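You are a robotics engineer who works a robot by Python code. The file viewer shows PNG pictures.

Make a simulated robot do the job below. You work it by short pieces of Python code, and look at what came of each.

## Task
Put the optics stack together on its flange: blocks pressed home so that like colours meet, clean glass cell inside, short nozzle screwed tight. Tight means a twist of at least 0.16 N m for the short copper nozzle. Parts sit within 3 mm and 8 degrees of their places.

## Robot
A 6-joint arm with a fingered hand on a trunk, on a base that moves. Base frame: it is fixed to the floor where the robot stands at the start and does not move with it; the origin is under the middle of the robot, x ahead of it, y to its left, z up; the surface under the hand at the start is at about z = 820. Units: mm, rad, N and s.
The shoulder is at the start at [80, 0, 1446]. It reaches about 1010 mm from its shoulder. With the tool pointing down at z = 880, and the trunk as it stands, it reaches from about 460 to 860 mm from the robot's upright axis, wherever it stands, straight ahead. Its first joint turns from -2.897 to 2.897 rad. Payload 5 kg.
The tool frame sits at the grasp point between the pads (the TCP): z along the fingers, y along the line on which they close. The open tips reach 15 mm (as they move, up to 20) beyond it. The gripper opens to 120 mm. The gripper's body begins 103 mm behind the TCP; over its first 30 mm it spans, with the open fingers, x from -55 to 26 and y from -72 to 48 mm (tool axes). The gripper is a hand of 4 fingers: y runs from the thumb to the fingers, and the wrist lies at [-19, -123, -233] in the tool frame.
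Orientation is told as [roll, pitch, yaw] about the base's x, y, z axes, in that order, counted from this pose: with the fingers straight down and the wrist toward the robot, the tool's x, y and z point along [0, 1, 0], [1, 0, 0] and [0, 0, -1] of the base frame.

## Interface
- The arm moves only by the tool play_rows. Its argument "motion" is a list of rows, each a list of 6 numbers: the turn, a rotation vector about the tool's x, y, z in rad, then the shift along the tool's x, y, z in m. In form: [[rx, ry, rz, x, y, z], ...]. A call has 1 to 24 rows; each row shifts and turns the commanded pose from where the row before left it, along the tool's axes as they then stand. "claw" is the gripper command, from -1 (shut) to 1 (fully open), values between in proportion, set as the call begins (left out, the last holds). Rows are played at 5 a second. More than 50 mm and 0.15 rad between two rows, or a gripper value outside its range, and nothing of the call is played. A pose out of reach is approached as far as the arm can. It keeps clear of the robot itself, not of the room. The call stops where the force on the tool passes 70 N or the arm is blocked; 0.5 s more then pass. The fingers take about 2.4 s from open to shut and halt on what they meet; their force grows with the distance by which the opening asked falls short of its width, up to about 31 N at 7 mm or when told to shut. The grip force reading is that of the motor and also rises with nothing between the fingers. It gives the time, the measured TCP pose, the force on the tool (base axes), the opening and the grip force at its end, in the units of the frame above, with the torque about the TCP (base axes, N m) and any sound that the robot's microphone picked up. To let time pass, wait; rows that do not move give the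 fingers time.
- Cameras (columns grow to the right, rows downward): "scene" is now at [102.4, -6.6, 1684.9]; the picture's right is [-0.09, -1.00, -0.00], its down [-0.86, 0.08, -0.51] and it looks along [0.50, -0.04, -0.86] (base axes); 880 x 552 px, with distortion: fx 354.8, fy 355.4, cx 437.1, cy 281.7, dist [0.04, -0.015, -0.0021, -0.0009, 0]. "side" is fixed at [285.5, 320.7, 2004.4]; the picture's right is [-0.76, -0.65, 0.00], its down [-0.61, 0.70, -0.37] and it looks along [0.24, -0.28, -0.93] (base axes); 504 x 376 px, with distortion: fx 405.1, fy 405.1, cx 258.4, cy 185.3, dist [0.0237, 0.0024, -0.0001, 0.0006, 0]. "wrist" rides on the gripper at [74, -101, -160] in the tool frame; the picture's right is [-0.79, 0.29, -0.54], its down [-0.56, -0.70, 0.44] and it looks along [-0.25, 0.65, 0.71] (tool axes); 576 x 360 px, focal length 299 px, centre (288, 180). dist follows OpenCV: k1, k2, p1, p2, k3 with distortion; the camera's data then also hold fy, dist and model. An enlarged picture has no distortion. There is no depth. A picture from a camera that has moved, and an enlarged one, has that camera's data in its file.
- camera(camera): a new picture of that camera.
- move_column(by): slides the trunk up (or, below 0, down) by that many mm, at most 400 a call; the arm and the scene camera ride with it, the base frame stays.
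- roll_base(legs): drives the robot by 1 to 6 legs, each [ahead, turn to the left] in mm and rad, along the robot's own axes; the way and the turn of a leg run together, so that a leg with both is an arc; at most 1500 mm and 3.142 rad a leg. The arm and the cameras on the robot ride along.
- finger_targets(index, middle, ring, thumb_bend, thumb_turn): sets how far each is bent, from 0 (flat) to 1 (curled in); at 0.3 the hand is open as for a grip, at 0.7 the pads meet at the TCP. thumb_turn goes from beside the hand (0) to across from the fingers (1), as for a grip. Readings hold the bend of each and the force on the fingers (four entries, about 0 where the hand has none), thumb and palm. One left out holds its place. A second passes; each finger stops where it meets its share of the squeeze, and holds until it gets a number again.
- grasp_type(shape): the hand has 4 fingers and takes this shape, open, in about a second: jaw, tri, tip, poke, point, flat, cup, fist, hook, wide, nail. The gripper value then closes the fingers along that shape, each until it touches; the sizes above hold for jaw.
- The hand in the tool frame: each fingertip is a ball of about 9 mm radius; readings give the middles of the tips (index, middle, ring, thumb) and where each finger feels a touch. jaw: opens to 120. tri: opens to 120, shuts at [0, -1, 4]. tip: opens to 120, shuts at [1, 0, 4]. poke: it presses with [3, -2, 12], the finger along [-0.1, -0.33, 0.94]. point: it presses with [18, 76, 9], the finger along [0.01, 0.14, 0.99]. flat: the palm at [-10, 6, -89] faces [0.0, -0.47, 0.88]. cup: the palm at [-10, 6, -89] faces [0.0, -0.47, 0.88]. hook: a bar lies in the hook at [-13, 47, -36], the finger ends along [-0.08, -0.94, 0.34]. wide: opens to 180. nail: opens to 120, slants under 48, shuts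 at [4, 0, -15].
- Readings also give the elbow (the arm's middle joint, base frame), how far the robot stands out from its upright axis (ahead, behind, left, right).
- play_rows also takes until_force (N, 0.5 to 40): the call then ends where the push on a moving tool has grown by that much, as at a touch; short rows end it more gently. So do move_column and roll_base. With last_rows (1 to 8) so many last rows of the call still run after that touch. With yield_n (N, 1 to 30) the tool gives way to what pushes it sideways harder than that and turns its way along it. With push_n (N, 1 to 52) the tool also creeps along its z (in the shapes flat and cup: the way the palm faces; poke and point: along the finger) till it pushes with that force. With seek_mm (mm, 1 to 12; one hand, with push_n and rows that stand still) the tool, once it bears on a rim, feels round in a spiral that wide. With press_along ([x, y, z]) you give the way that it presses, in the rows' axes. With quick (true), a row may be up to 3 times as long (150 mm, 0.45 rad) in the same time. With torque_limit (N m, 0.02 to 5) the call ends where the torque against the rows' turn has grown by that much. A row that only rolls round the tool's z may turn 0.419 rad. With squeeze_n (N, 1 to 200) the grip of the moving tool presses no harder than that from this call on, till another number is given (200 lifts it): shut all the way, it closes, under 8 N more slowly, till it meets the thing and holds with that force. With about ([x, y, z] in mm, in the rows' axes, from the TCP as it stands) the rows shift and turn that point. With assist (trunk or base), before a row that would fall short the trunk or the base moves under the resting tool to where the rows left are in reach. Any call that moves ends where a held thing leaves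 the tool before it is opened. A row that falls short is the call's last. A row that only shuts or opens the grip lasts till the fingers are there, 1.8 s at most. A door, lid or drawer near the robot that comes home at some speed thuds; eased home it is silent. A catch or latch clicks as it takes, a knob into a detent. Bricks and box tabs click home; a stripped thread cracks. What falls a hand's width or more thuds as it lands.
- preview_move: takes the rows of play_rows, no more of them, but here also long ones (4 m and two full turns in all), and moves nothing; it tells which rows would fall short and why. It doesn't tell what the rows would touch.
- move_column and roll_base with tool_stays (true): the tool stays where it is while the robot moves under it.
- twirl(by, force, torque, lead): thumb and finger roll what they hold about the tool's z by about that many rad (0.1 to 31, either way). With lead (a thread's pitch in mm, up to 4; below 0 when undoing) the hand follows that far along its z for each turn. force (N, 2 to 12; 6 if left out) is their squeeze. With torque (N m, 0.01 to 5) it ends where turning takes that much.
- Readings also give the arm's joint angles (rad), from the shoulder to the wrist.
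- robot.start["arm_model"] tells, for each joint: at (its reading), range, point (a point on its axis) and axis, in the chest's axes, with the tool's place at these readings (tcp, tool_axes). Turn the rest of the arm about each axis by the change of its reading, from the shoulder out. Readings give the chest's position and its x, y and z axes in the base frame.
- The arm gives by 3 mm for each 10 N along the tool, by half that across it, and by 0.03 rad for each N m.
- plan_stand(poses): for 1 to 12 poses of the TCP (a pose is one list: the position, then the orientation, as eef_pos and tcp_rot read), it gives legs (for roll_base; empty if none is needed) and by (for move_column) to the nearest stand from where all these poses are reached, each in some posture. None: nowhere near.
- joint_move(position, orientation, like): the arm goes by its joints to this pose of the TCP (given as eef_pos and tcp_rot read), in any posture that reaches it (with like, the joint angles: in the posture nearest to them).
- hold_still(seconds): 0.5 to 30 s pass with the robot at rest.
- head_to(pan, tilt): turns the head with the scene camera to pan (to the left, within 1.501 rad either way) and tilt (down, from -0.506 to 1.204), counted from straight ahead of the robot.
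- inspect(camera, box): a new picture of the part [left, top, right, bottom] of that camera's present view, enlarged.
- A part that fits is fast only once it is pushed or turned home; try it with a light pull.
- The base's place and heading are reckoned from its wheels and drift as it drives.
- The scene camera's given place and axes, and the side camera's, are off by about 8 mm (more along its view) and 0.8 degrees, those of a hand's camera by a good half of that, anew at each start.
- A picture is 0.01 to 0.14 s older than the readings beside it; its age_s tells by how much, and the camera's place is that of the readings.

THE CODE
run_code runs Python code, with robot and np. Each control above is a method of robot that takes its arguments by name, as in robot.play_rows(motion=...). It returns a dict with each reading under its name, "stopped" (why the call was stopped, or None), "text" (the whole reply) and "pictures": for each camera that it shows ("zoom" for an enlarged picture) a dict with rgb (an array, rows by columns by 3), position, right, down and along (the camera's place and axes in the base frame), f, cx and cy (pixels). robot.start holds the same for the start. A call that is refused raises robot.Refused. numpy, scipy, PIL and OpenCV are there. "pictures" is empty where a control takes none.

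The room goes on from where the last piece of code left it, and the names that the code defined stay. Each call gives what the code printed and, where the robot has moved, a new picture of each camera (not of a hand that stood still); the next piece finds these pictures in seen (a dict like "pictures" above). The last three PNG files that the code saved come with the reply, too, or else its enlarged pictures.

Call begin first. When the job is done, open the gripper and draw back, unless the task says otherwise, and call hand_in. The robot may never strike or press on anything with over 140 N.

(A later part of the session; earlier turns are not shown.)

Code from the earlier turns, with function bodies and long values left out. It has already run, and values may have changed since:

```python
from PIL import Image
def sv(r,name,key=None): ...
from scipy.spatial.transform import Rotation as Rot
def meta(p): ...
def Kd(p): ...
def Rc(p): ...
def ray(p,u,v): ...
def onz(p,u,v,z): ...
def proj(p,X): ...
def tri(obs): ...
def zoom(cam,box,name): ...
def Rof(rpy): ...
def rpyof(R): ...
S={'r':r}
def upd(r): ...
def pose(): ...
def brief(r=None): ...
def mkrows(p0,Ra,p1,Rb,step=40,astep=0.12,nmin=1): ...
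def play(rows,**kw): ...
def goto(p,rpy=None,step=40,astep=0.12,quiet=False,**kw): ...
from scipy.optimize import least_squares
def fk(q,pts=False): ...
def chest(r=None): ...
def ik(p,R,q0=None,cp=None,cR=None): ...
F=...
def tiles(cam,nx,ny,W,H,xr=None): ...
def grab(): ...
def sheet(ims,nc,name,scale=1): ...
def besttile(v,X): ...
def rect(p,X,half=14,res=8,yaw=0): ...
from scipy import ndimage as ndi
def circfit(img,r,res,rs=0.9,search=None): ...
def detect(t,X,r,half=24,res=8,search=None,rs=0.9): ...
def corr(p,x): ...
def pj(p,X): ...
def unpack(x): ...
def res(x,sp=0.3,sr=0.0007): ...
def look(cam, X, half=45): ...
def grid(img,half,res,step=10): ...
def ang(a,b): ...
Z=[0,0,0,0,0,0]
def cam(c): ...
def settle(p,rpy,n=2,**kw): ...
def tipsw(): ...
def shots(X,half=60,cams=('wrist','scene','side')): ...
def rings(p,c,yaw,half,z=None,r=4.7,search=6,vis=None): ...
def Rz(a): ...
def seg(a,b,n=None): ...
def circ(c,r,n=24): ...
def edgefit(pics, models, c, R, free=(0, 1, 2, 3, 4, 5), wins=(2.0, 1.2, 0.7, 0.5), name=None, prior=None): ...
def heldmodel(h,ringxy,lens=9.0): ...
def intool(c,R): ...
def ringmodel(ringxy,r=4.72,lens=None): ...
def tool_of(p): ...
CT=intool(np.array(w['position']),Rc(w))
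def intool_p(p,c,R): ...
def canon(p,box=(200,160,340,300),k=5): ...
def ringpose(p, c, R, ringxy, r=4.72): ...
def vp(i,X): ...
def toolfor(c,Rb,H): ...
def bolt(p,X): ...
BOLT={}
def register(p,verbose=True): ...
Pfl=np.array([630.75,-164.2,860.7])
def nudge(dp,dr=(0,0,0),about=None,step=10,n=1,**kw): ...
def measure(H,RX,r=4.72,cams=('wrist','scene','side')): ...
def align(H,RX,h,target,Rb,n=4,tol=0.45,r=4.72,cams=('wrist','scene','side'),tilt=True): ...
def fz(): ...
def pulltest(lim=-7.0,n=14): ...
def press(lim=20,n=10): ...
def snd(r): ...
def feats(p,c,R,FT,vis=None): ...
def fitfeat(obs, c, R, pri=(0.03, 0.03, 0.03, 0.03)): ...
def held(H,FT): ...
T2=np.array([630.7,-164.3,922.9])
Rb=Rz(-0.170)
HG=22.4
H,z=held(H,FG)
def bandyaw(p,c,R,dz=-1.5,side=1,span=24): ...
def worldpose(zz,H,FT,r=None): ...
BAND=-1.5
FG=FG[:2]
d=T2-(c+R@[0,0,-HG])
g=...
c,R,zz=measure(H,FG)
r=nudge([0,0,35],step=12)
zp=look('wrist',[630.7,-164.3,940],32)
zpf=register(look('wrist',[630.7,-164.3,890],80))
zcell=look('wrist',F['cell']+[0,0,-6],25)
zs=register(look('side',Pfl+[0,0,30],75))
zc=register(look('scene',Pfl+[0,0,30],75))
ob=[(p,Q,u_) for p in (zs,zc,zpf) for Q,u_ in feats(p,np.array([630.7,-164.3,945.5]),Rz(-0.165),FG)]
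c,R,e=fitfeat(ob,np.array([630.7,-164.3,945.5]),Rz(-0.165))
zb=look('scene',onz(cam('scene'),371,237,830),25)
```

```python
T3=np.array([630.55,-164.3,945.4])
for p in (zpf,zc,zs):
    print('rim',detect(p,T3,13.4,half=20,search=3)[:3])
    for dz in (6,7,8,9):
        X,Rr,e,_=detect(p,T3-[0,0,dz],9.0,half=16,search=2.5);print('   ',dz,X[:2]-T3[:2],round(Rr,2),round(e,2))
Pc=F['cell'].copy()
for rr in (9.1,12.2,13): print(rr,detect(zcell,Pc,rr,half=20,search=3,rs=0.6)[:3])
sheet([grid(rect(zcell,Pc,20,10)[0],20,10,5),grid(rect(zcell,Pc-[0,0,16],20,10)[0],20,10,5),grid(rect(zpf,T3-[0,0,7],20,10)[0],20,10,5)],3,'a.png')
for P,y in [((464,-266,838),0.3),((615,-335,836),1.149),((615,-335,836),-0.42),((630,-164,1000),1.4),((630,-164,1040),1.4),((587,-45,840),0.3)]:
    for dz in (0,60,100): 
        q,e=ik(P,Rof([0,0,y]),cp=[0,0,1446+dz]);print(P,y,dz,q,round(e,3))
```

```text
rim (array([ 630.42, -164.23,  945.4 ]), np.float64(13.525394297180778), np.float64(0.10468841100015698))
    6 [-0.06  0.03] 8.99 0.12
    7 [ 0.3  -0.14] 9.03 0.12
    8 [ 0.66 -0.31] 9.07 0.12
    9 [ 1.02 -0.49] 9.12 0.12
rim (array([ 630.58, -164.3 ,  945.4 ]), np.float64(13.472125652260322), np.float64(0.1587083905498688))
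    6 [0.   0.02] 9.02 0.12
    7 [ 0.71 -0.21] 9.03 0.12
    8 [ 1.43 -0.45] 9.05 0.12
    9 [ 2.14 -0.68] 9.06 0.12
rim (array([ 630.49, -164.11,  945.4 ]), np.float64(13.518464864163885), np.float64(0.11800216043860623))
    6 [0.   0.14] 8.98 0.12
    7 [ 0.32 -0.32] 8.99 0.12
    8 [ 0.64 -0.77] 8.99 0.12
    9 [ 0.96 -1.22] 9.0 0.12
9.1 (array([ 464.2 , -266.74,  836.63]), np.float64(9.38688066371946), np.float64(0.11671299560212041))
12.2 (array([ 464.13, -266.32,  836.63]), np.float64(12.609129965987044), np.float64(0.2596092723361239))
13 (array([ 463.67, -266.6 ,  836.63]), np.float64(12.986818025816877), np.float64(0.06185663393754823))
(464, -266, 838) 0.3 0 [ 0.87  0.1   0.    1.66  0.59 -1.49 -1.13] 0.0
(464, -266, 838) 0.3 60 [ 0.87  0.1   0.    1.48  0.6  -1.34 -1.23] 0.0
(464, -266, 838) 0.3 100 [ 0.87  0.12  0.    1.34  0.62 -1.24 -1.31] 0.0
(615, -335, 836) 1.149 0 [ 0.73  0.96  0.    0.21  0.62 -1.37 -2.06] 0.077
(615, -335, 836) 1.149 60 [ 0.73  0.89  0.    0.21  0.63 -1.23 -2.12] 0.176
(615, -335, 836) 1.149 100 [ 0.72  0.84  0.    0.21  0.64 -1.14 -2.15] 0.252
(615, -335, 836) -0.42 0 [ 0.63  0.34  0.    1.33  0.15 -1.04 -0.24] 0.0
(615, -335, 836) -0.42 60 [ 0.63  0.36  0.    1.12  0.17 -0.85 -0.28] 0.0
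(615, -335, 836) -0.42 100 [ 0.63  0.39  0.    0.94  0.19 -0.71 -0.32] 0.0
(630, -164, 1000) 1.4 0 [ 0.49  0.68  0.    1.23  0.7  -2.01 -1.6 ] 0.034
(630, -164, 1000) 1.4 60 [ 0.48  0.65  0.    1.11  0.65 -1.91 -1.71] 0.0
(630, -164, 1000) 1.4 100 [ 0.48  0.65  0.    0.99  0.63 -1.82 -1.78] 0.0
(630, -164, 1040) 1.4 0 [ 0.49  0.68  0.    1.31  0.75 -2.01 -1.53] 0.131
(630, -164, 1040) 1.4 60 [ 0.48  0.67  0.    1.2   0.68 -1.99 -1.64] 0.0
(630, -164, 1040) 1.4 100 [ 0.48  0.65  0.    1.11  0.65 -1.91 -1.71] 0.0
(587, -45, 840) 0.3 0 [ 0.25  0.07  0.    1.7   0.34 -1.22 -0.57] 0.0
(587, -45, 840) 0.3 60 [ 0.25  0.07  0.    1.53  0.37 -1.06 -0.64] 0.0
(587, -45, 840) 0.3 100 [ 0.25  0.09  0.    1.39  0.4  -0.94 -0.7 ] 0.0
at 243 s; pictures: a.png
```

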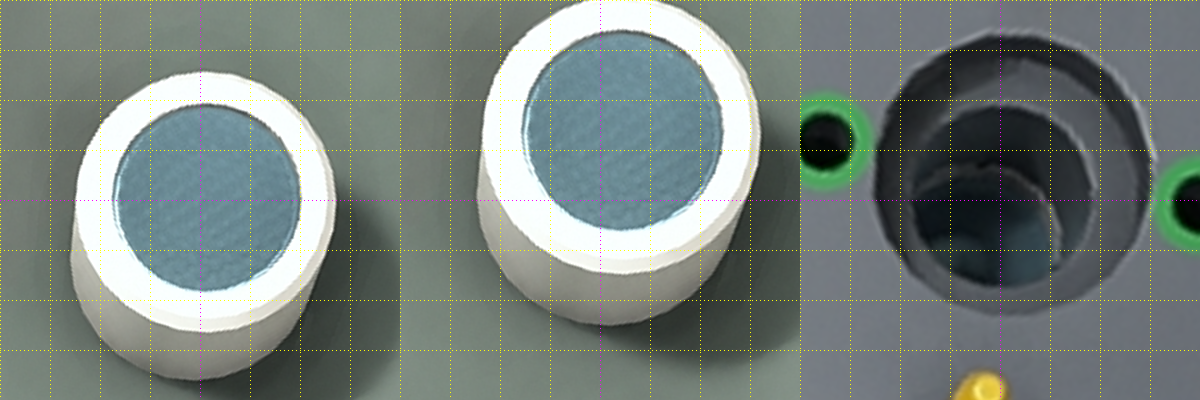

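```python
r=upd(robot.play_rows(motion=[Z]*3,claw=-0.25));brief()
yc=0.3;uc=np.array([np.cos(yc),np.sin(yc),0])
goto(np.r_[(Pc-1.5*uc)[:2],880],[0,0,yc],step=20)
goto(np.r_[(Pc-1.5*uc)[:2],862],[0,0,yc],step=8,until_force=3)
def cellpos(p,X,r_=9.3): 
    Xd,Rr,e,vi=detect(p,X,r_,half=18,search=5,rs=0.6);print('   cell',Xd,round(Rr,2),round(e,2));return Xd,vi
zz=shots(Pc,35)
X,_=cellpos(zz['wrist'],Pc);cellpos(zz['side'],Pc);cellpos(zz['scene'],Pc)
print((Rz(-yc)@(tipsw()-X).T).T)
```

```text
t 244.7 pos [469.3, -318.2, 902.3] rot [-0.006, 0.003, -0.002] F [-0.3, 0.0, 0.7] T [-0.04, -0.02, -0.02] gap 45.5 grip 0.1 ff [0.0, 0.0, 0.1, 0.0, 0.2, 0.1] stop None
t 245.7 pos [464.0, -267.6, 878.3] rot [0.001, 0.0, 0.308] F [0.2, 0.6, -0.4] T [-0.01, 0.01, 0.05] gap 45.6 grip 0.2 ff [0.1, 0.0, 0.0, 0.0, 0.1, 0.0] stop None
t 246.9 pos [460.1, -269.0, 862.1] rot [0.004, -0.001, 0.296] F [0.3, -0.3, -0.4] T [0.02, 0.0, 0.0] gap 45.6 grip 0.0 ff [0.0, 0.0, 0.0, 0.1, 0.0, 0.1] stop None
   cell [ 466.02 -265.98  836.63] 9.46 0.1
   cell [ 463.78 -265.93  836.63] 9.34 0.09
   cell [ 463.6  -266.25  836.63] 9.38 0.08
[[ 23.9    9.86  20.55]
 [ 25.61 -12.55  20.66]
 [-14.54 -33.97  90.74]
 [-39.44  -0.69  21.54]]
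at 247 s; pictures: scene, wrist, side, a.png, b.png, c.png
```

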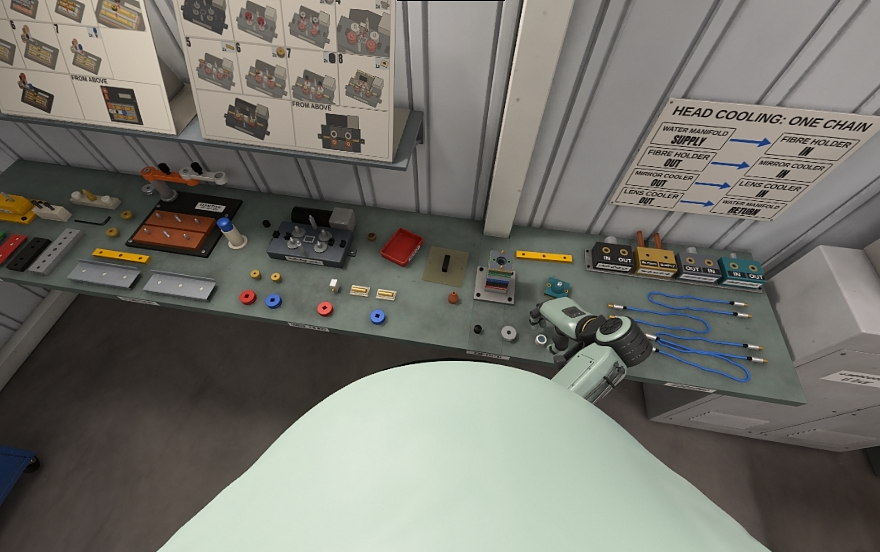

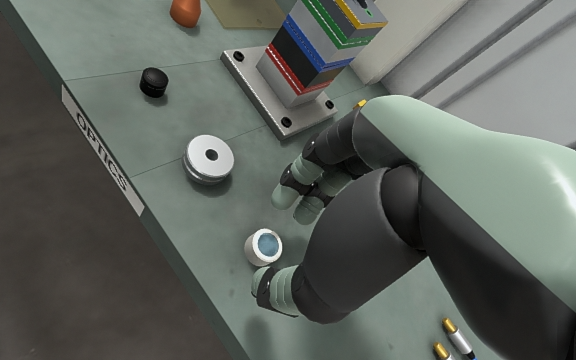

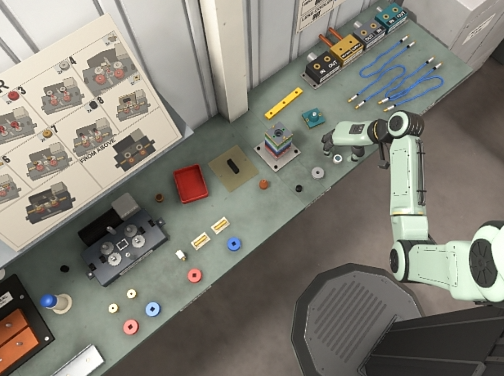

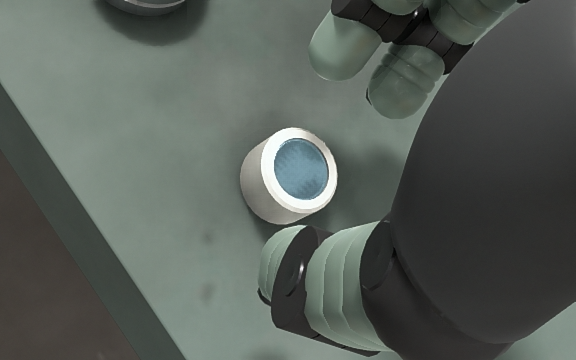

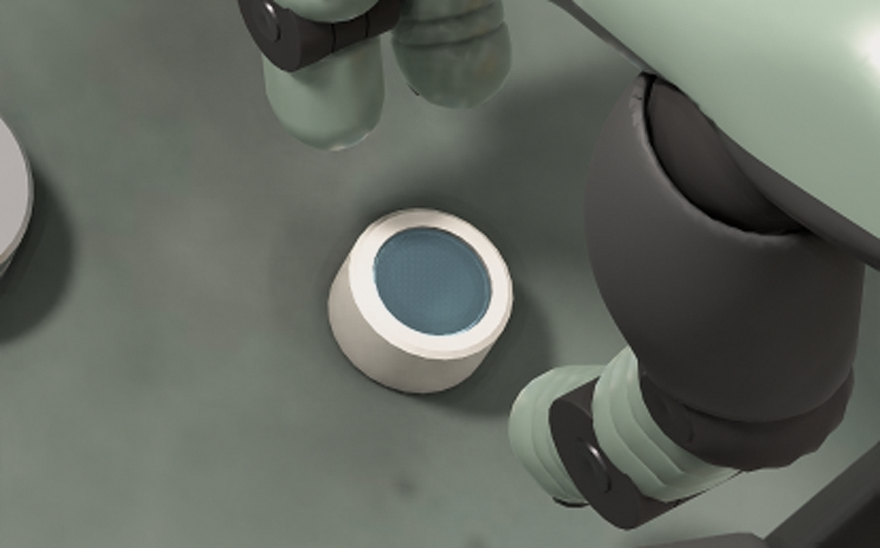

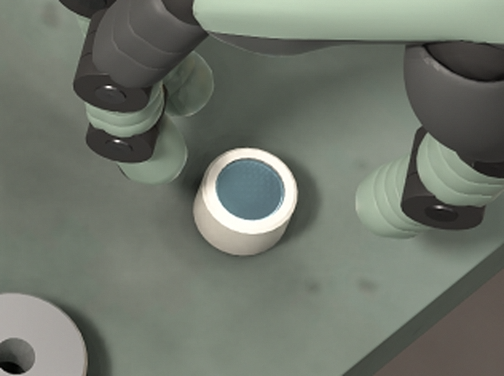

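```python
MARK={'roll':(F['roll'],5.2),'y1':(F['y1'],4.55),'y2':(F['y2'],4.85),'y3':(F['y3'],4.55),'noz':(F['noz'],2.85),'cell':(np.array([463.75,-266.05,836.63]),9.36),'t1':(F['t1'],4.72),'t2':(F['t2'],4.72)}
def wristreg(verbose=True):
    full=cam('wrist');ob=[]
    for k,X in list(BOLT.items())+[(k,v[0]) for k,v in MARK.items()]:
        if (X-full['position'])@full['along']<60: continue
        u=pj(full,X)
        if not(14<u[0]<562 and 14<u[1]<346): continue
        if u[0]>335 and u[1]>95 and u[0]>335+max(0,u[1]-250)*1.3: continue
        z=look('wrist',X,16)
        if k in BOLT:
            q=bolt(z,X)
            if q is None or np.linalg.norm(q[0]-X)>6: continue
            Xd=q[0]
        else:
            r_=MARK[k][1];Xd,Rr,e,_=detect(z,X,r_,half=r_+9,search=5,rs=0.6)
            if e>0.13 or abs(Rr-r_)>0.3: continue
        ob.append((k,X,pj(full,Xd)))
    p0,R0_=tool_of(full)
    def camx(x):
        Rt=Rot.from_rotvec(x[:3]).as_matrix()@R0_;t=p0+x[3:];q=dict(full);q['position']=t+Rt@CT[0];q['right'],q['down'],q['along']=(Rt@CT[1]).T
        return q,t,Rt
    def f(x):
        q=camx(x)[0]
        return np.concatenate([(pj(q,X)-u)/q['f']*np.linalg.norm(X-q['position'])/0.2 for k,X,u in ob]+[x/([.003]*3+[1.2]*3)])
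    s=least_squares(f,np.zeros(6),x_scale=[.003]*3+[1.2]*3);q,t,Rt=camx(s.x)
    if verbose: print('  true',t,np.round(rpyof(Rt),4).tolist(),'read',p0,[o[0] for o in ob],'max res %.2f'%(np.abs(s.fun[:-6]).max()*0.2 if ob else -1))
    return t,Rt
def servo(p,rpy,n=3,tol=0.8,**kw):
    p=np.array(p,float)
    for i in range(n+1):
        t,Rt=wristreg();d=p-t;dr=Rot.from_matrix(Rof(rpy)@Rt.T).as_rotvec()
        if (np.linalg.norm(d)<tol and np.linalg.norm(dr)<0.012) or i==n: break
        r=nudge(d,dr*(np.abs(dr)>0.005),n=2,**kw)
        if r['stopped']: brief();break
    return t,Rt
Pc=MARK['cell'][0]
t,Rt=servo(np.r_[(Pc-1.0*uc)[:2],848],[0,0,yc],n=1,step=5,until_force=3)
t,Rt=servo(np.r_[(Pc-1.0*uc)[:2],837],[0,0,yc],n=3,tol=1.0,step=4,until_force=3);brief()
print(np.array(S['r']['fingertips'])@Rt.T+t-Pc)
zz=shots(Pc,35)
```

```text
true [ 459.9  -268.15  862.8 ] [0.0007, 0.0009, 0.2962] read [ 461.11 -267.94  864.26] ['c', 'roll', 'cell'] max res 0.09
  true [ 462.54 -265.95  847.94] [0.0009, 0.0008, 0.2971] read [ 463.22 -266.45  848.12] ['c', 'roll', 'cell'] max res 0.06
  true [ 462.54 -265.95  847.94] [0.0008, 0.0008, 0.2971] read [ 463.22 -266.45  848.12] ['c', 'roll', 'cell'] max res 0.06
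  true [ 463.42 -266.21  838.43] [-0.0001, 0.002, 0.2963] read [ 462.9  -265.64  838.32] ['c', 'roll', 'cell'] max res 0.09
  true [ 463.27 -266.4   836.72] [0.0018, 0.0008, 0.297] read [ 462.69 -266.54  837.07] ['c', 'roll', 'cell'] max res 0.07
t 249.8 pos [462.7, -265.5, 836.1] rot [0.003, -0.002, 0.299] F [-0.1, 0.5, 0.1] T [0.02, 0.0, 0.02] gap 45.6 grip 0.1 ff [0.0, 0.1, 0.0, 0.0, 0.0, 0.1] stop None
[[ 25.33  19.17  -4.92]
 [ 33.61  -1.72  -4.76]
 [  1.69 -33.91  65.44]
 [-32.03  -9.68  -3.79]]
at 250 s; pictures: scene, wrist, side, a.png, b.png, c.png
```

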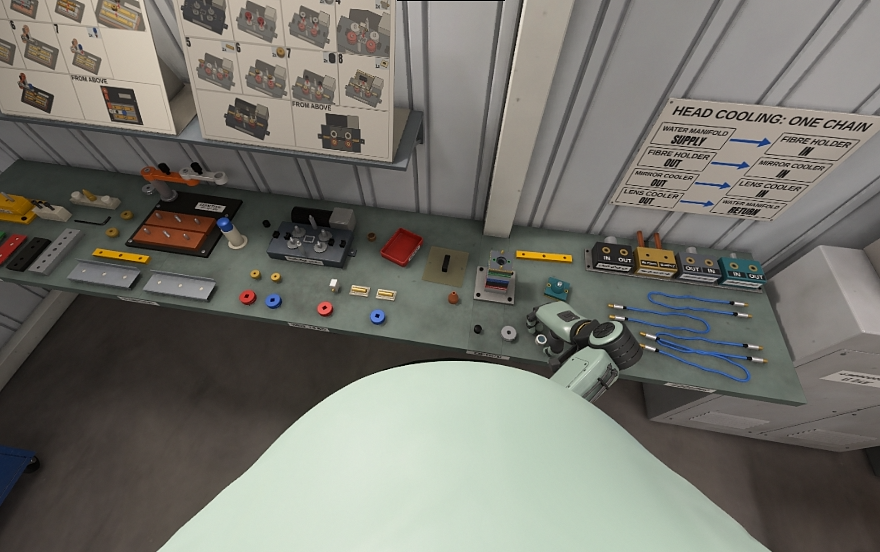

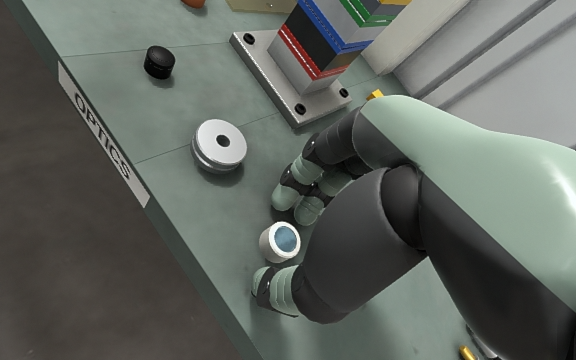

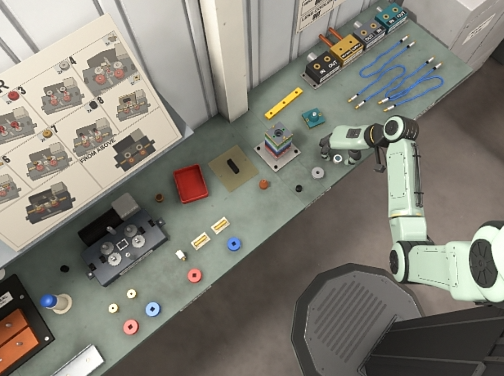

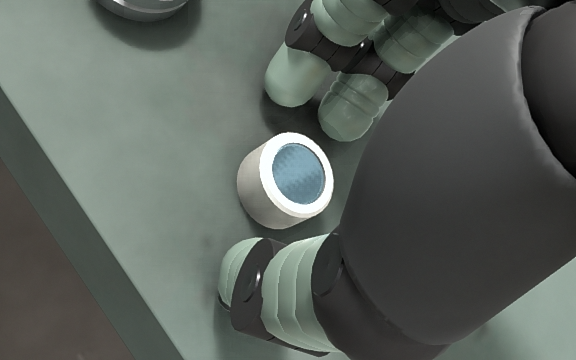

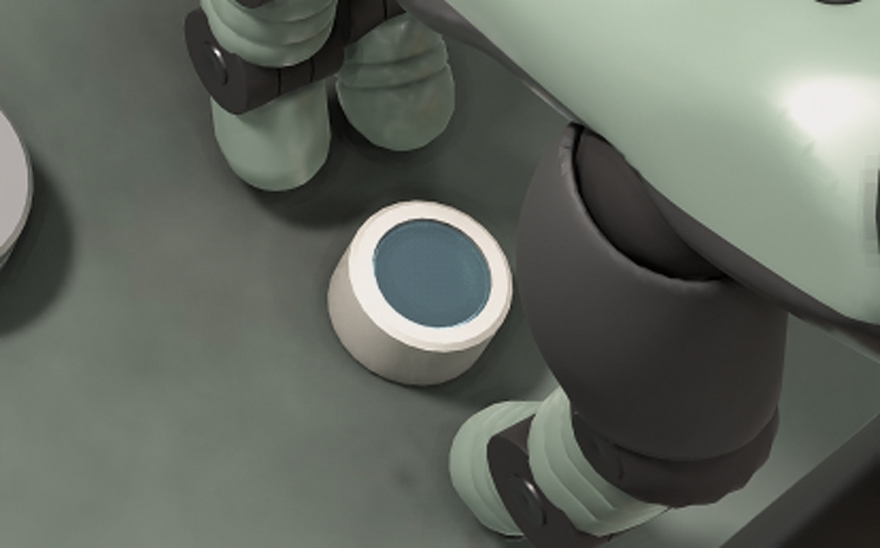

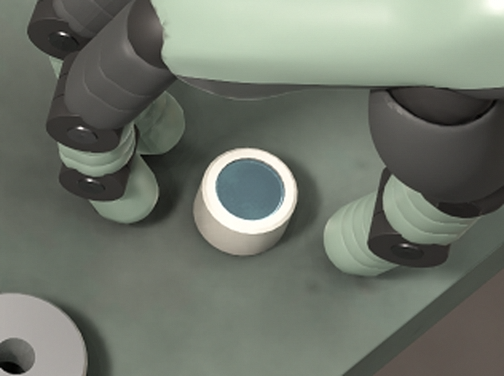

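```python
r=upd(robot.play_rows(motion=[Z]*3,claw=-0.48,squeeze_n=8));brief();print(r['fingertips'])
r=upd(robot.play_rows(motion=[Z]*8,claw=-1,squeeze_n=8));brief();print(r['fingertips'],r.get('touch'));snd(r)
zz=shots(Pc,28)
for k in zz: cellpos(zz[k],Pc)
```

```text
t 251.1 pos [462.7, -265.5, 836.1] rot [0.003, -0.002, 0.299] F [0.2, 1.2, 0.2] T [0.0, 0.02, 0.01] gap 32.2 grip 0.0 ff [0.1, 0.1, 0.0, 0.0, 0.0, 0.1] stop None
[[10.9, 25.4, 5.0], [-10.7, 25.0, 4.9], [-32.6, -7.8, -65.4], [1.5, -26.5, 3.4]]
t 253.3 pos [462.8, -265.5, 836.0] rot [0.003, -0.002, 0.299] F [-1.0, -0.4, 0.6] T [-0.03, 0.0, 0.01] gap 18.3 grip 8.2 ff [4.0, 3.2, 0.0, 0.1, 7.4, 0.0] stop None
[[11.3, 16.3, 4.9], [-11.9, 16.7, 5.2], [-33.0, -5.8, -76.8], [-0.4, -21.2, 2.5]] [[7.9, 10.1, 4.8], [-6.9, 10.8, 4.8], None, [0.7, -13.3, 2.8]]
   cell [ 463.38 -266.11  836.63] 9.41 0.1
   cell [ 463.45 -266.1   836.63] 9.38 0.08
   cell [ 463.31 -265.81  836.63] 9.39 0.09
at 253 s; pictures: scene, wrist, side, a.png, b.png, c.png
```

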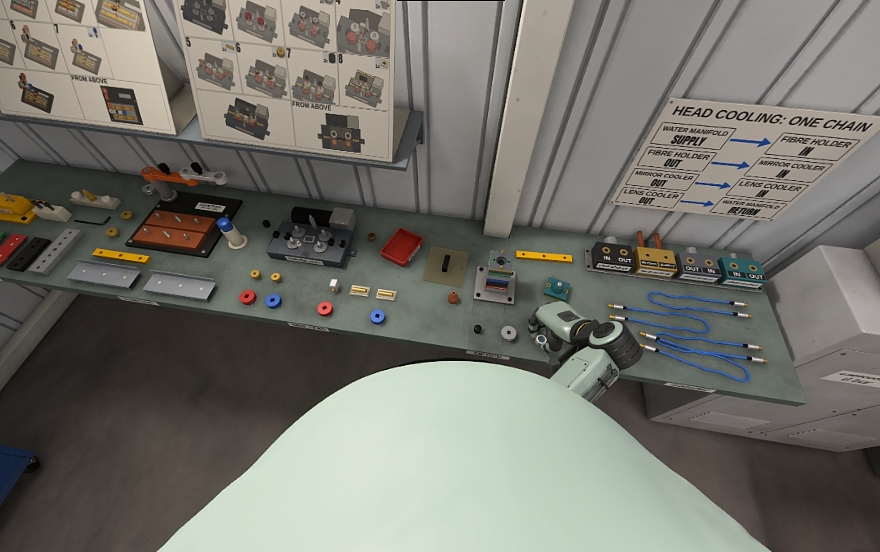

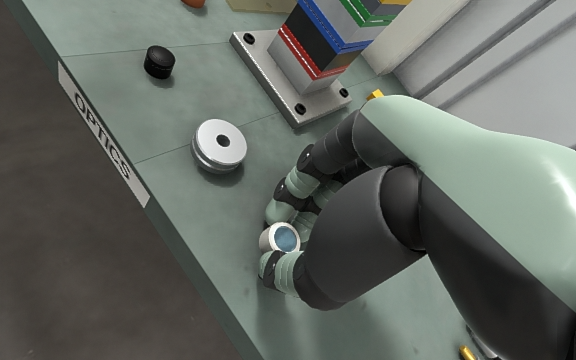

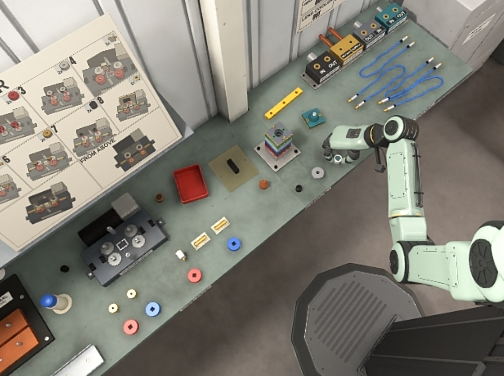

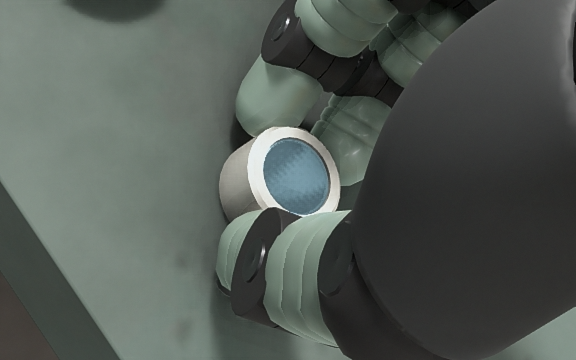

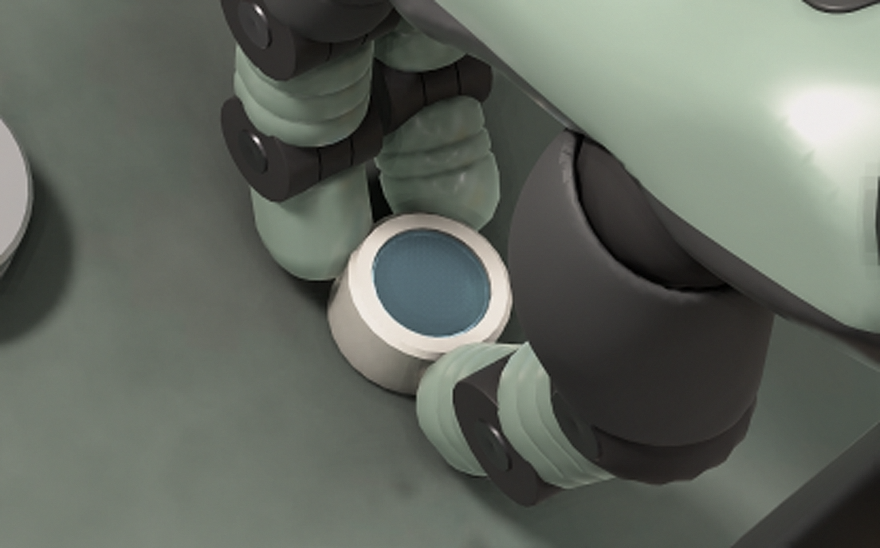

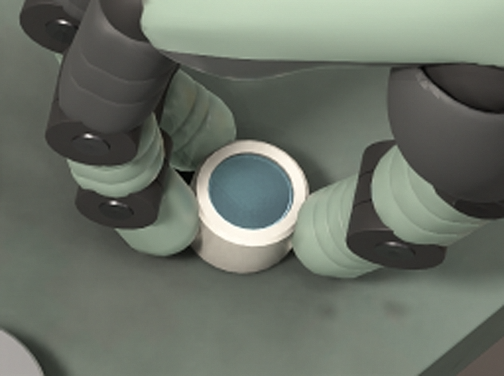

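```python
ref=zz['wrist'];X,_=cellpos(ref,Pc);H0=intool_p(ref,X,Rz(yc));print(H0[0])
MARK.pop('cell');BAND=None
nudge([0,0,24],step=6);nudge([10,0,100],step=20);brief()
z=look('wrist',pose()[0],28)
A=canon(ref,(250,205,320,275),8);B=canon(z,(250,205,320,275),8)
r=upd(robot.move_column(by=60));brief()
FC=[(0,0,0,9.38)]
def feats(p,c,R,FT,vis=None):
    ob=[]
    for x,y,z_,r_ in FT:
        Q=np.array([x,y,z_],float);X=c+R@Q
        if (X-p['position'])@p['along']<20: continue
        Xd,Rr,e,vi=detect(p,X,r_,half=r_+8,search=4,rs=0.9 if r_<6 else 0.6)
        if vis is not None: vis.append(vi)
        if e<(0.11 if r_<6 else 0.15) and abs(Rr-r_)<0.3: ob.append((Q,pj(p,Xd)))
    return ob
H,z=held(H0,FC)
Rb=Rz(1.40);HC=16.0
pt_,o=toolfor(T3+[0,0,HC+18],Rb,H);print(pt_,o)
goto([pt_[0],pt_[1],1015],o,step=20,astep=0.08)
goto(pt_,o,step=8)
H,z=held(H,FC);C=canon(z,(250,205,320,275),8)
c,R,zz=measure(H,FC)
sheet([A,B,C],3,'a.png');Image.fromarray(zz['scene']['rgb']).save('b.png');Image.fromarray(zz['side']['rgb']).save('c.png')
```

```text
cell [ 463.38 -266.11  836.63] 9.41 0.1
[0.24 0.8  0.44]
t 256.0 pos [472.8, -266.2, 957.9] rot [0.002, 0.001, 0.297] F [-0.2, 0.3, -0.4] T [0.02, 0.02, 0.02] gap 17.8 grip 7.4 ff [3.8, 3.4, 0.0, 0.0, 7.3, 0.0] stop None
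t 257.3 pos [473.2, -265.7, 1017.5] rot [0.002, 0.001, 0.297] F [0.5, -0.3, -1.1] T [0.01, 0.03, -0.02] gap 17.8 grip 7.9 ff [3.8, 3.4, 0.1, 0.0, 7.3, 0.0] stop None
  in tool [0.17 0.68 0.44] change [-0.07 -0.12  0.  ] [-0.0, 0.0, 0.0] 1
[ 630.6  -165.    979.84] [ 0.  -0.   1.4]
t 260.6 pos [630.6, -166.0, 1015.1] rot [0.001, 0.0, 1.394] F [-0.1, -1.0, -0.5] T [0.0, 0.0, 0.03] gap 16.7 grip 8.0 ff [3.3, 3.4, 0.0, 0.1, 7.2, 0.1] stop None
t 262.1 pos [630.8, -163.7, 980.9] rot [0.001, 0.0, 1.392] F [-0.3, 0.3, -0.4] T [0.01, -0.02, -0.01] gap 15.9 grip 8.4 ff [3.8, 3.5, 0.0, 0.1, 7.3, 0.0] stop None
  in tool [0.17 0.68 0.44] change [-0.  0.  0.] [0.0, -0.0, -0.0] 0
  by readings [ 630.75 -163.    980.46]  by sight [ 630.88 -164.43  980.87] rpy [-0.0006, 0.0006, 1.3956] [('wrist', 0, True), ('scene', 1, True), ('side', 0, True)] band [] max res 0.00
at 262 s; pictures: scene, wrist, side, a.png, b.png, c.png
```

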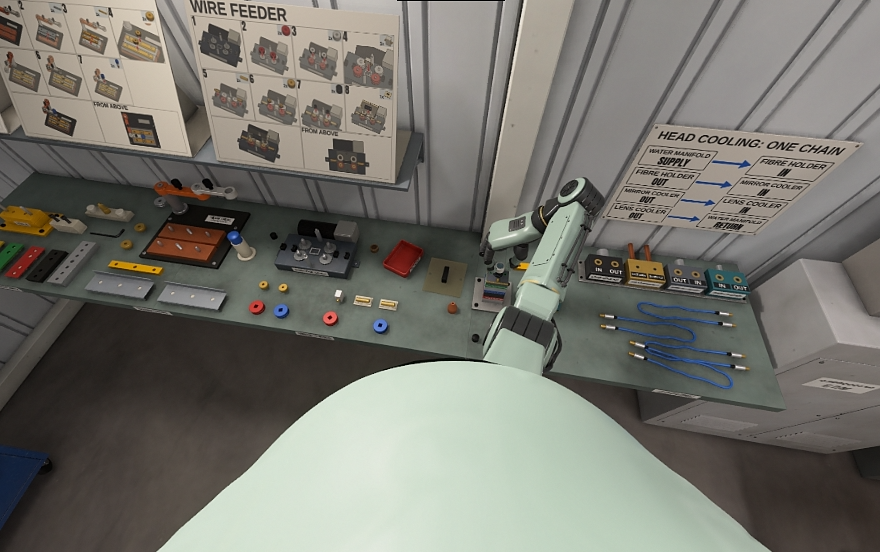

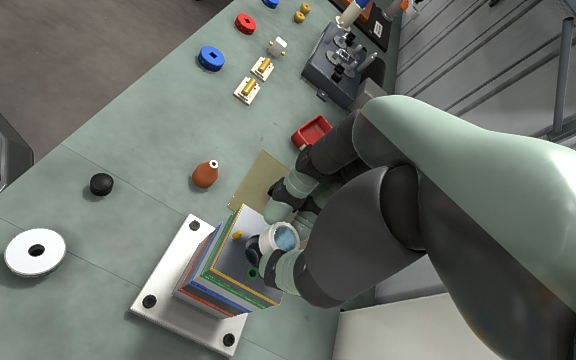

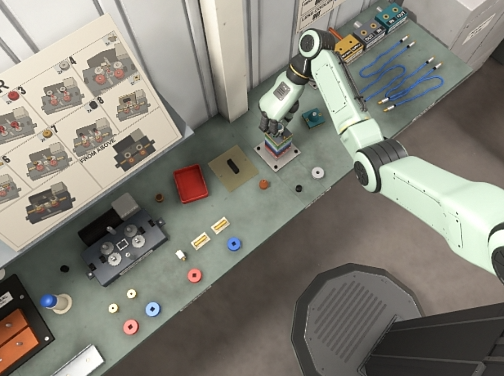

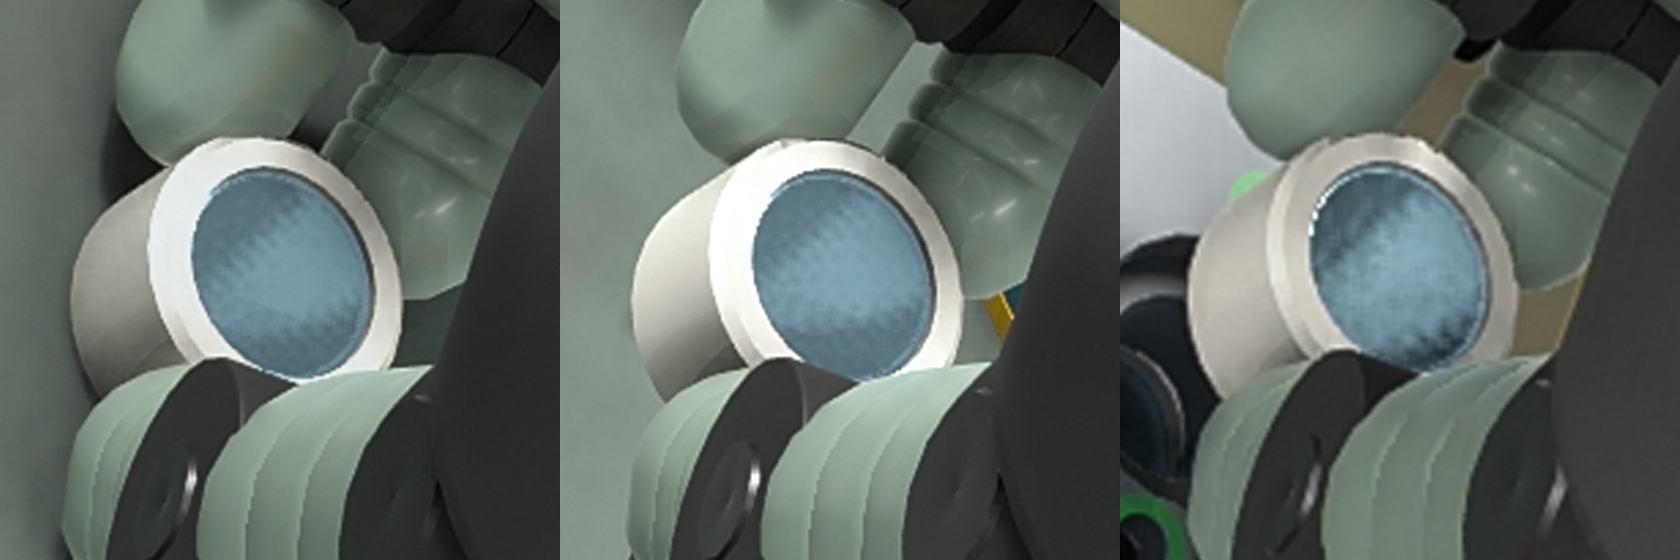

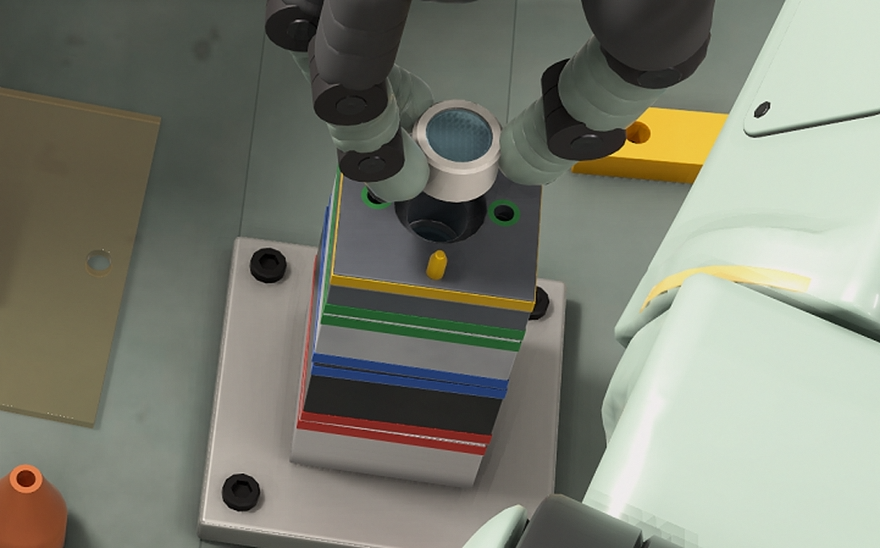

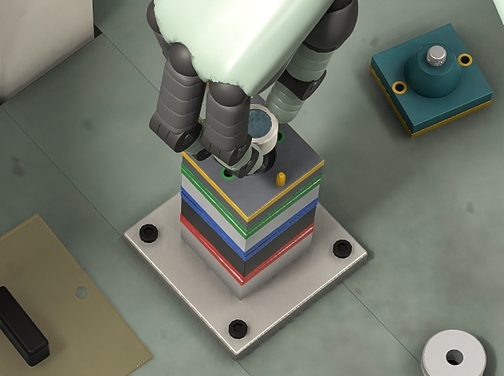

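```python
def meascell(H,name=None,cams=('wrist','scene','side')):
    p,Rt=pose();c=p+Rt@H[0]
    zz={k:register(look(k,(c+Pfl+[0,0,-26])/2,70),False) for k in cams}
    t,Rt=tool_of(zz['wrist']);c=t+Rt@H[0]
    ob=[]
    for k,z in zz.items():
        img,P=rect(z,c,17,8);I=img.astype(float)
        cc,Rr,e,_=circfit(img,9.38,8,rs=0.6,search=3.5)
        Xd=np.array([ndi.map_coordinates(P[...,j],[[cc[1]],[cc[0]]],order=1)[0] for j in range(3)])
        print('   ',k,Xd,round(Rr,2),round(e,2))
        if e<0.22 and abs(Rr-9.38)<0.25: ob.append((z,np.zeros(3),pj(z,Xd)))
    c2,_,e=fitfeat(ob,c,np.eye(3),(0.03,0.03,0.1,1));print('  cell top',c2,'off',c2-T3-[0,0,HC],e)
    return c2,zz
c,zz=meascell(H)
d=T3+[0,0,HC+2.5]-c
r=nudge(d,step=3,until_force=3);brief()
c,zz=meascell(H)
Image.fromarray(zz['scene']['rgb']).save('a.png');Image.fromarray(zz['wrist']['rgb']).save('b.png')
```

```text
wrist [ 631.   -164.12  980.38] 9.33 0.19
    scene [ 631.25 -164.52  980.38] 9.44 0.08
    side [ 631.15 -164.33  980.38] 9.53 0.24
  cell top [ 630.78 -164.39  980.94] off [ 0.23 -0.09 19.54] [0.07 0.01 0.   0.07]
t 263.6 pos [630.3, -164.7, 963.0] rot [0.001, 0.0, 1.395] F [-0.6, -0.1, 0.3] T [-0.07, 0.02, 0.0] gap 16.2 grip 7.9 ff [4.9, 3.8, 0.0, 0.1, 7.8, 0.0] stop None
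    wrist [ 632.19 -163.98  963.69] 9.35 0.2
    scene [ 632.03 -164.51  963.69] 9.43 0.05
    side [ 631.99 -164.37  963.69] 9.57 0.23
  cell top [ 631.73 -164.36  964.31] off [ 1.18 -0.06  2.91] [-0.11  0.01 -0.03 -0.1 ]
at 264 s; pictures: scene, wrist, side, a.png, b.png
```

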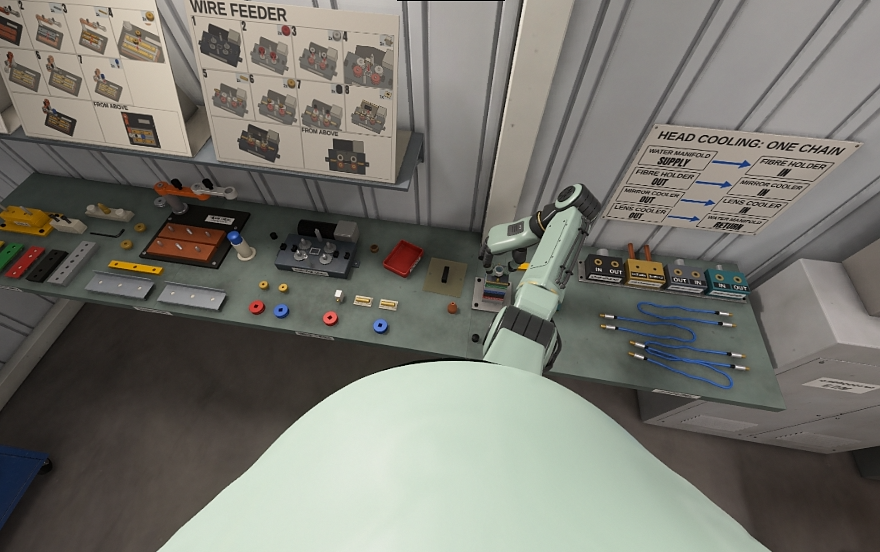

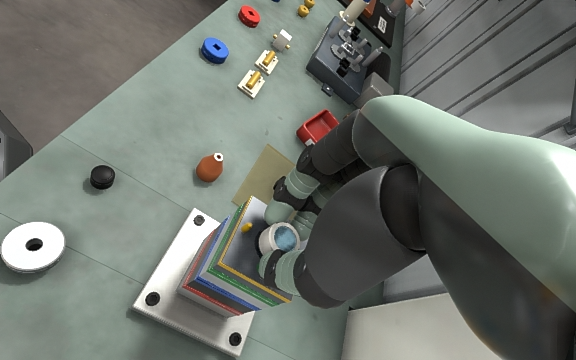

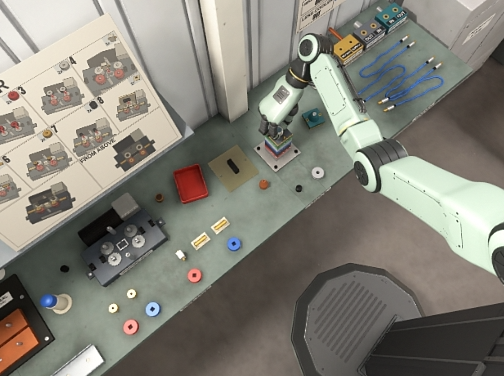

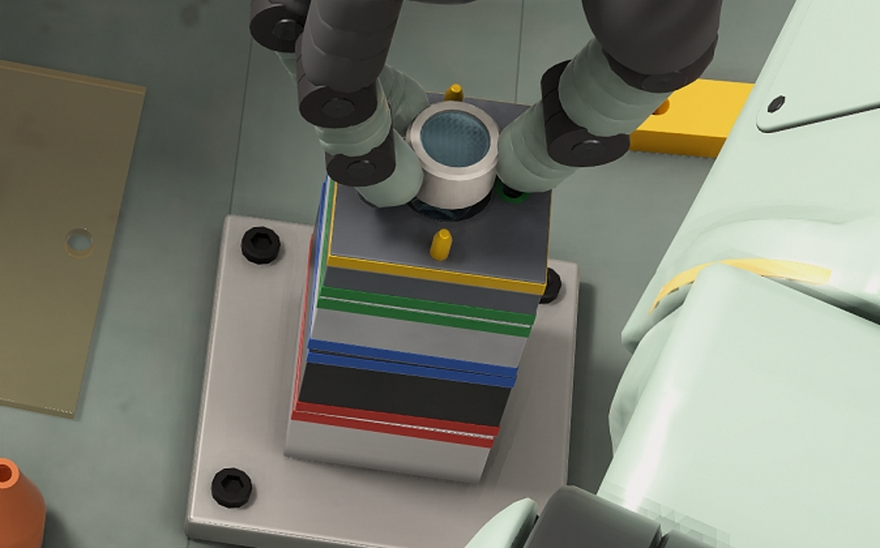

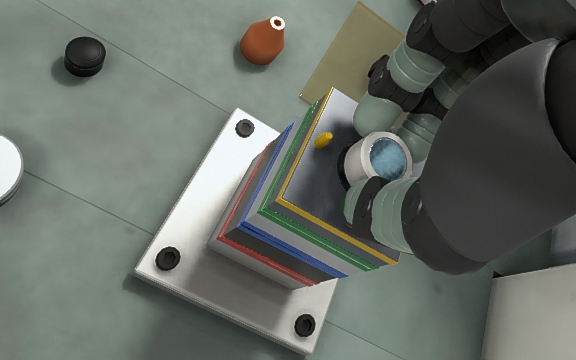

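```python
for i in range(3):
    d=T3+[0,0,HC+2.0]-c
    if np.linalg.norm(d[:2])<0.45: break
    nudge([d[0]*0.8,d[1]*0.8,min(0,d[2])],n=2);c,zz=meascell(H)
d=T3+[0,0,HC]-c
r=nudge([d[0],d[1],d[2]-5],step=0.8,until_force=3);brief();snd(r);print(r.get('touch'))
c,zz=meascell(H)
Image.fromarray(look('scene',T3,35)['rgb']).save('a.png');Image.fromarray(look('wrist',T3+[0,0,5],30)['rgb']).save('b.png')
```

```text
wrist [ 631.   -164.31  962.63] 9.38 0.2
    scene [ 631.11 -164.57  962.63] 9.43 0.06
    side [ 631.07 -164.51  962.63] 9.52 0.22
  cell top [ 630.84 -164.49  962.97] off [ 0.29 -0.19  1.57] [ 0.03  0.   -0.    0.03]
t 266.2 pos [629.8, -164.5, 960.6] rot [0.001, 0.0, 1.395] F [0.2, -1.2, -0.3] T [0.0, 0.0, -0.04] gap 16.3 grip 8.1 ff [5.5, 4.2, 0.0, 0.1, 8.0, 0.0] stop stopped in row 8: the force on the tool changed by as much as was asked; the commanded pose now lies on the row's line, as far along as the tool got
[[7.8, 11.5, 5.9], [-8.0, 10.7, 5.1], None, [0.2, -12.5, 3.9]]
    wrist [ 630.48 -163.59  960.32] 9.38 0.2
    scene [ 630.45 -164.06  960.32] 9.42 0.06
    side [ 630.45 -163.96  960.32] 9.51 0.19
  cell top [ 630.26 -163.86  960.7 ] off [-0.29  0.44 -0.7 ] [-0.02  0.06 -0.13 -0.06  0.1  -0.01]
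at 266 s; pictures: scene, wrist, side, a.png, b.png
```

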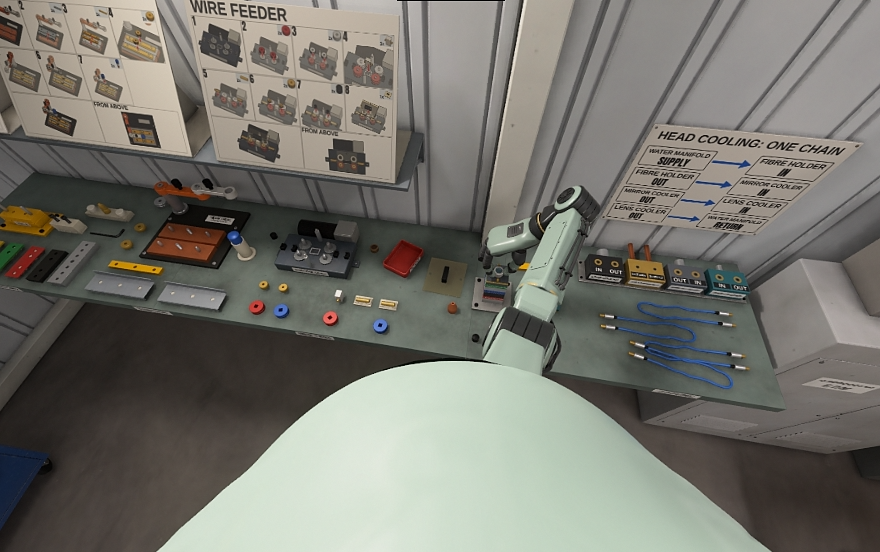

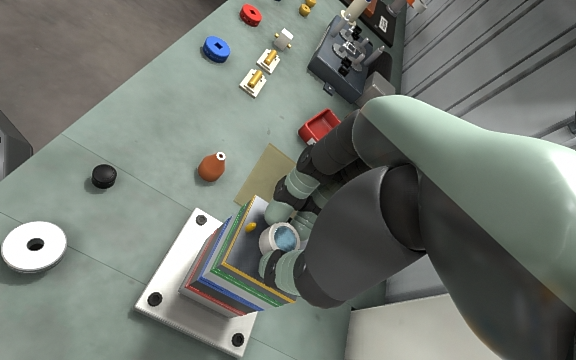

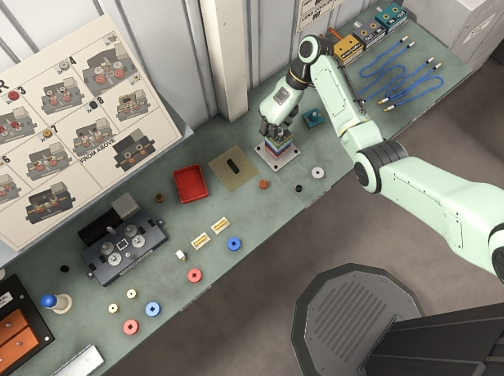

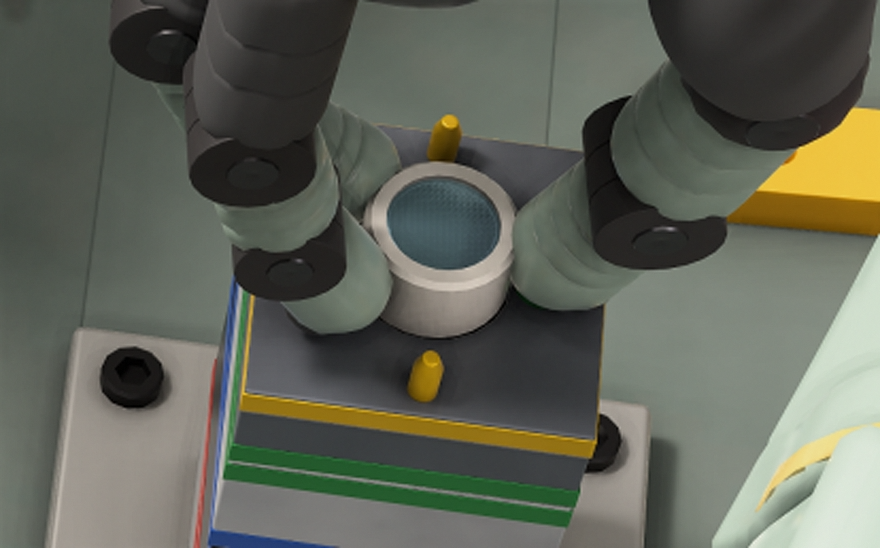

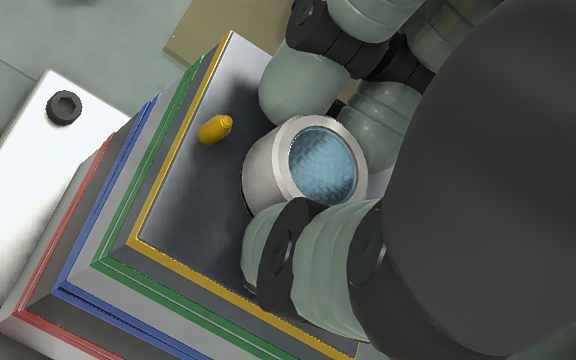

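```python
r=nudge([0.15,-0.3,-2.2],step=0.6);print(fz());brief();print(S['r'].get('touch'),S['r']['fingertips'])
c,zz=meascell(H)
Image.fromarray(look('scene',T3,35)['rgb']).save('a.png')
```

```text
[-0.73  0.32  4.38]
t 267.8 pos [630.1, -164.5, 960.5] rot [0.001, 0.0, 1.395] F [-2.7, 0.5, 4.6] T [0.01, 0.02, 0.01] gap 16.3 grip 7.9 ff [7.7, 4.4, 0.0, 0.1, 9.6, 0.0] stop None
[[8.1, 12.6, 8.2], [-7.7, 10.8, 6.5], None, [0.4, -14.7, 7.1]] [[10.8, 16.6, 5.4], [-11.4, 17.4, 4.1], [-33.0, -4.9, -78.4], [-0.2, -19.8, 3.1]]
    wrist [ 630.76 -163.59  960.16] 9.36 0.2
    scene [ 630.72 -164.13  960.16] 9.43 0.05
    side [ 630.63 -164.09  960.16] 9.45 0.23
  cell top [ 630.34 -163.97  960.82] off [-0.21  0.33 -0.58] [-0.06  0.01 -0.02 -0.05]
at 268 s; pictures: scene, wrist, side, a.png
```

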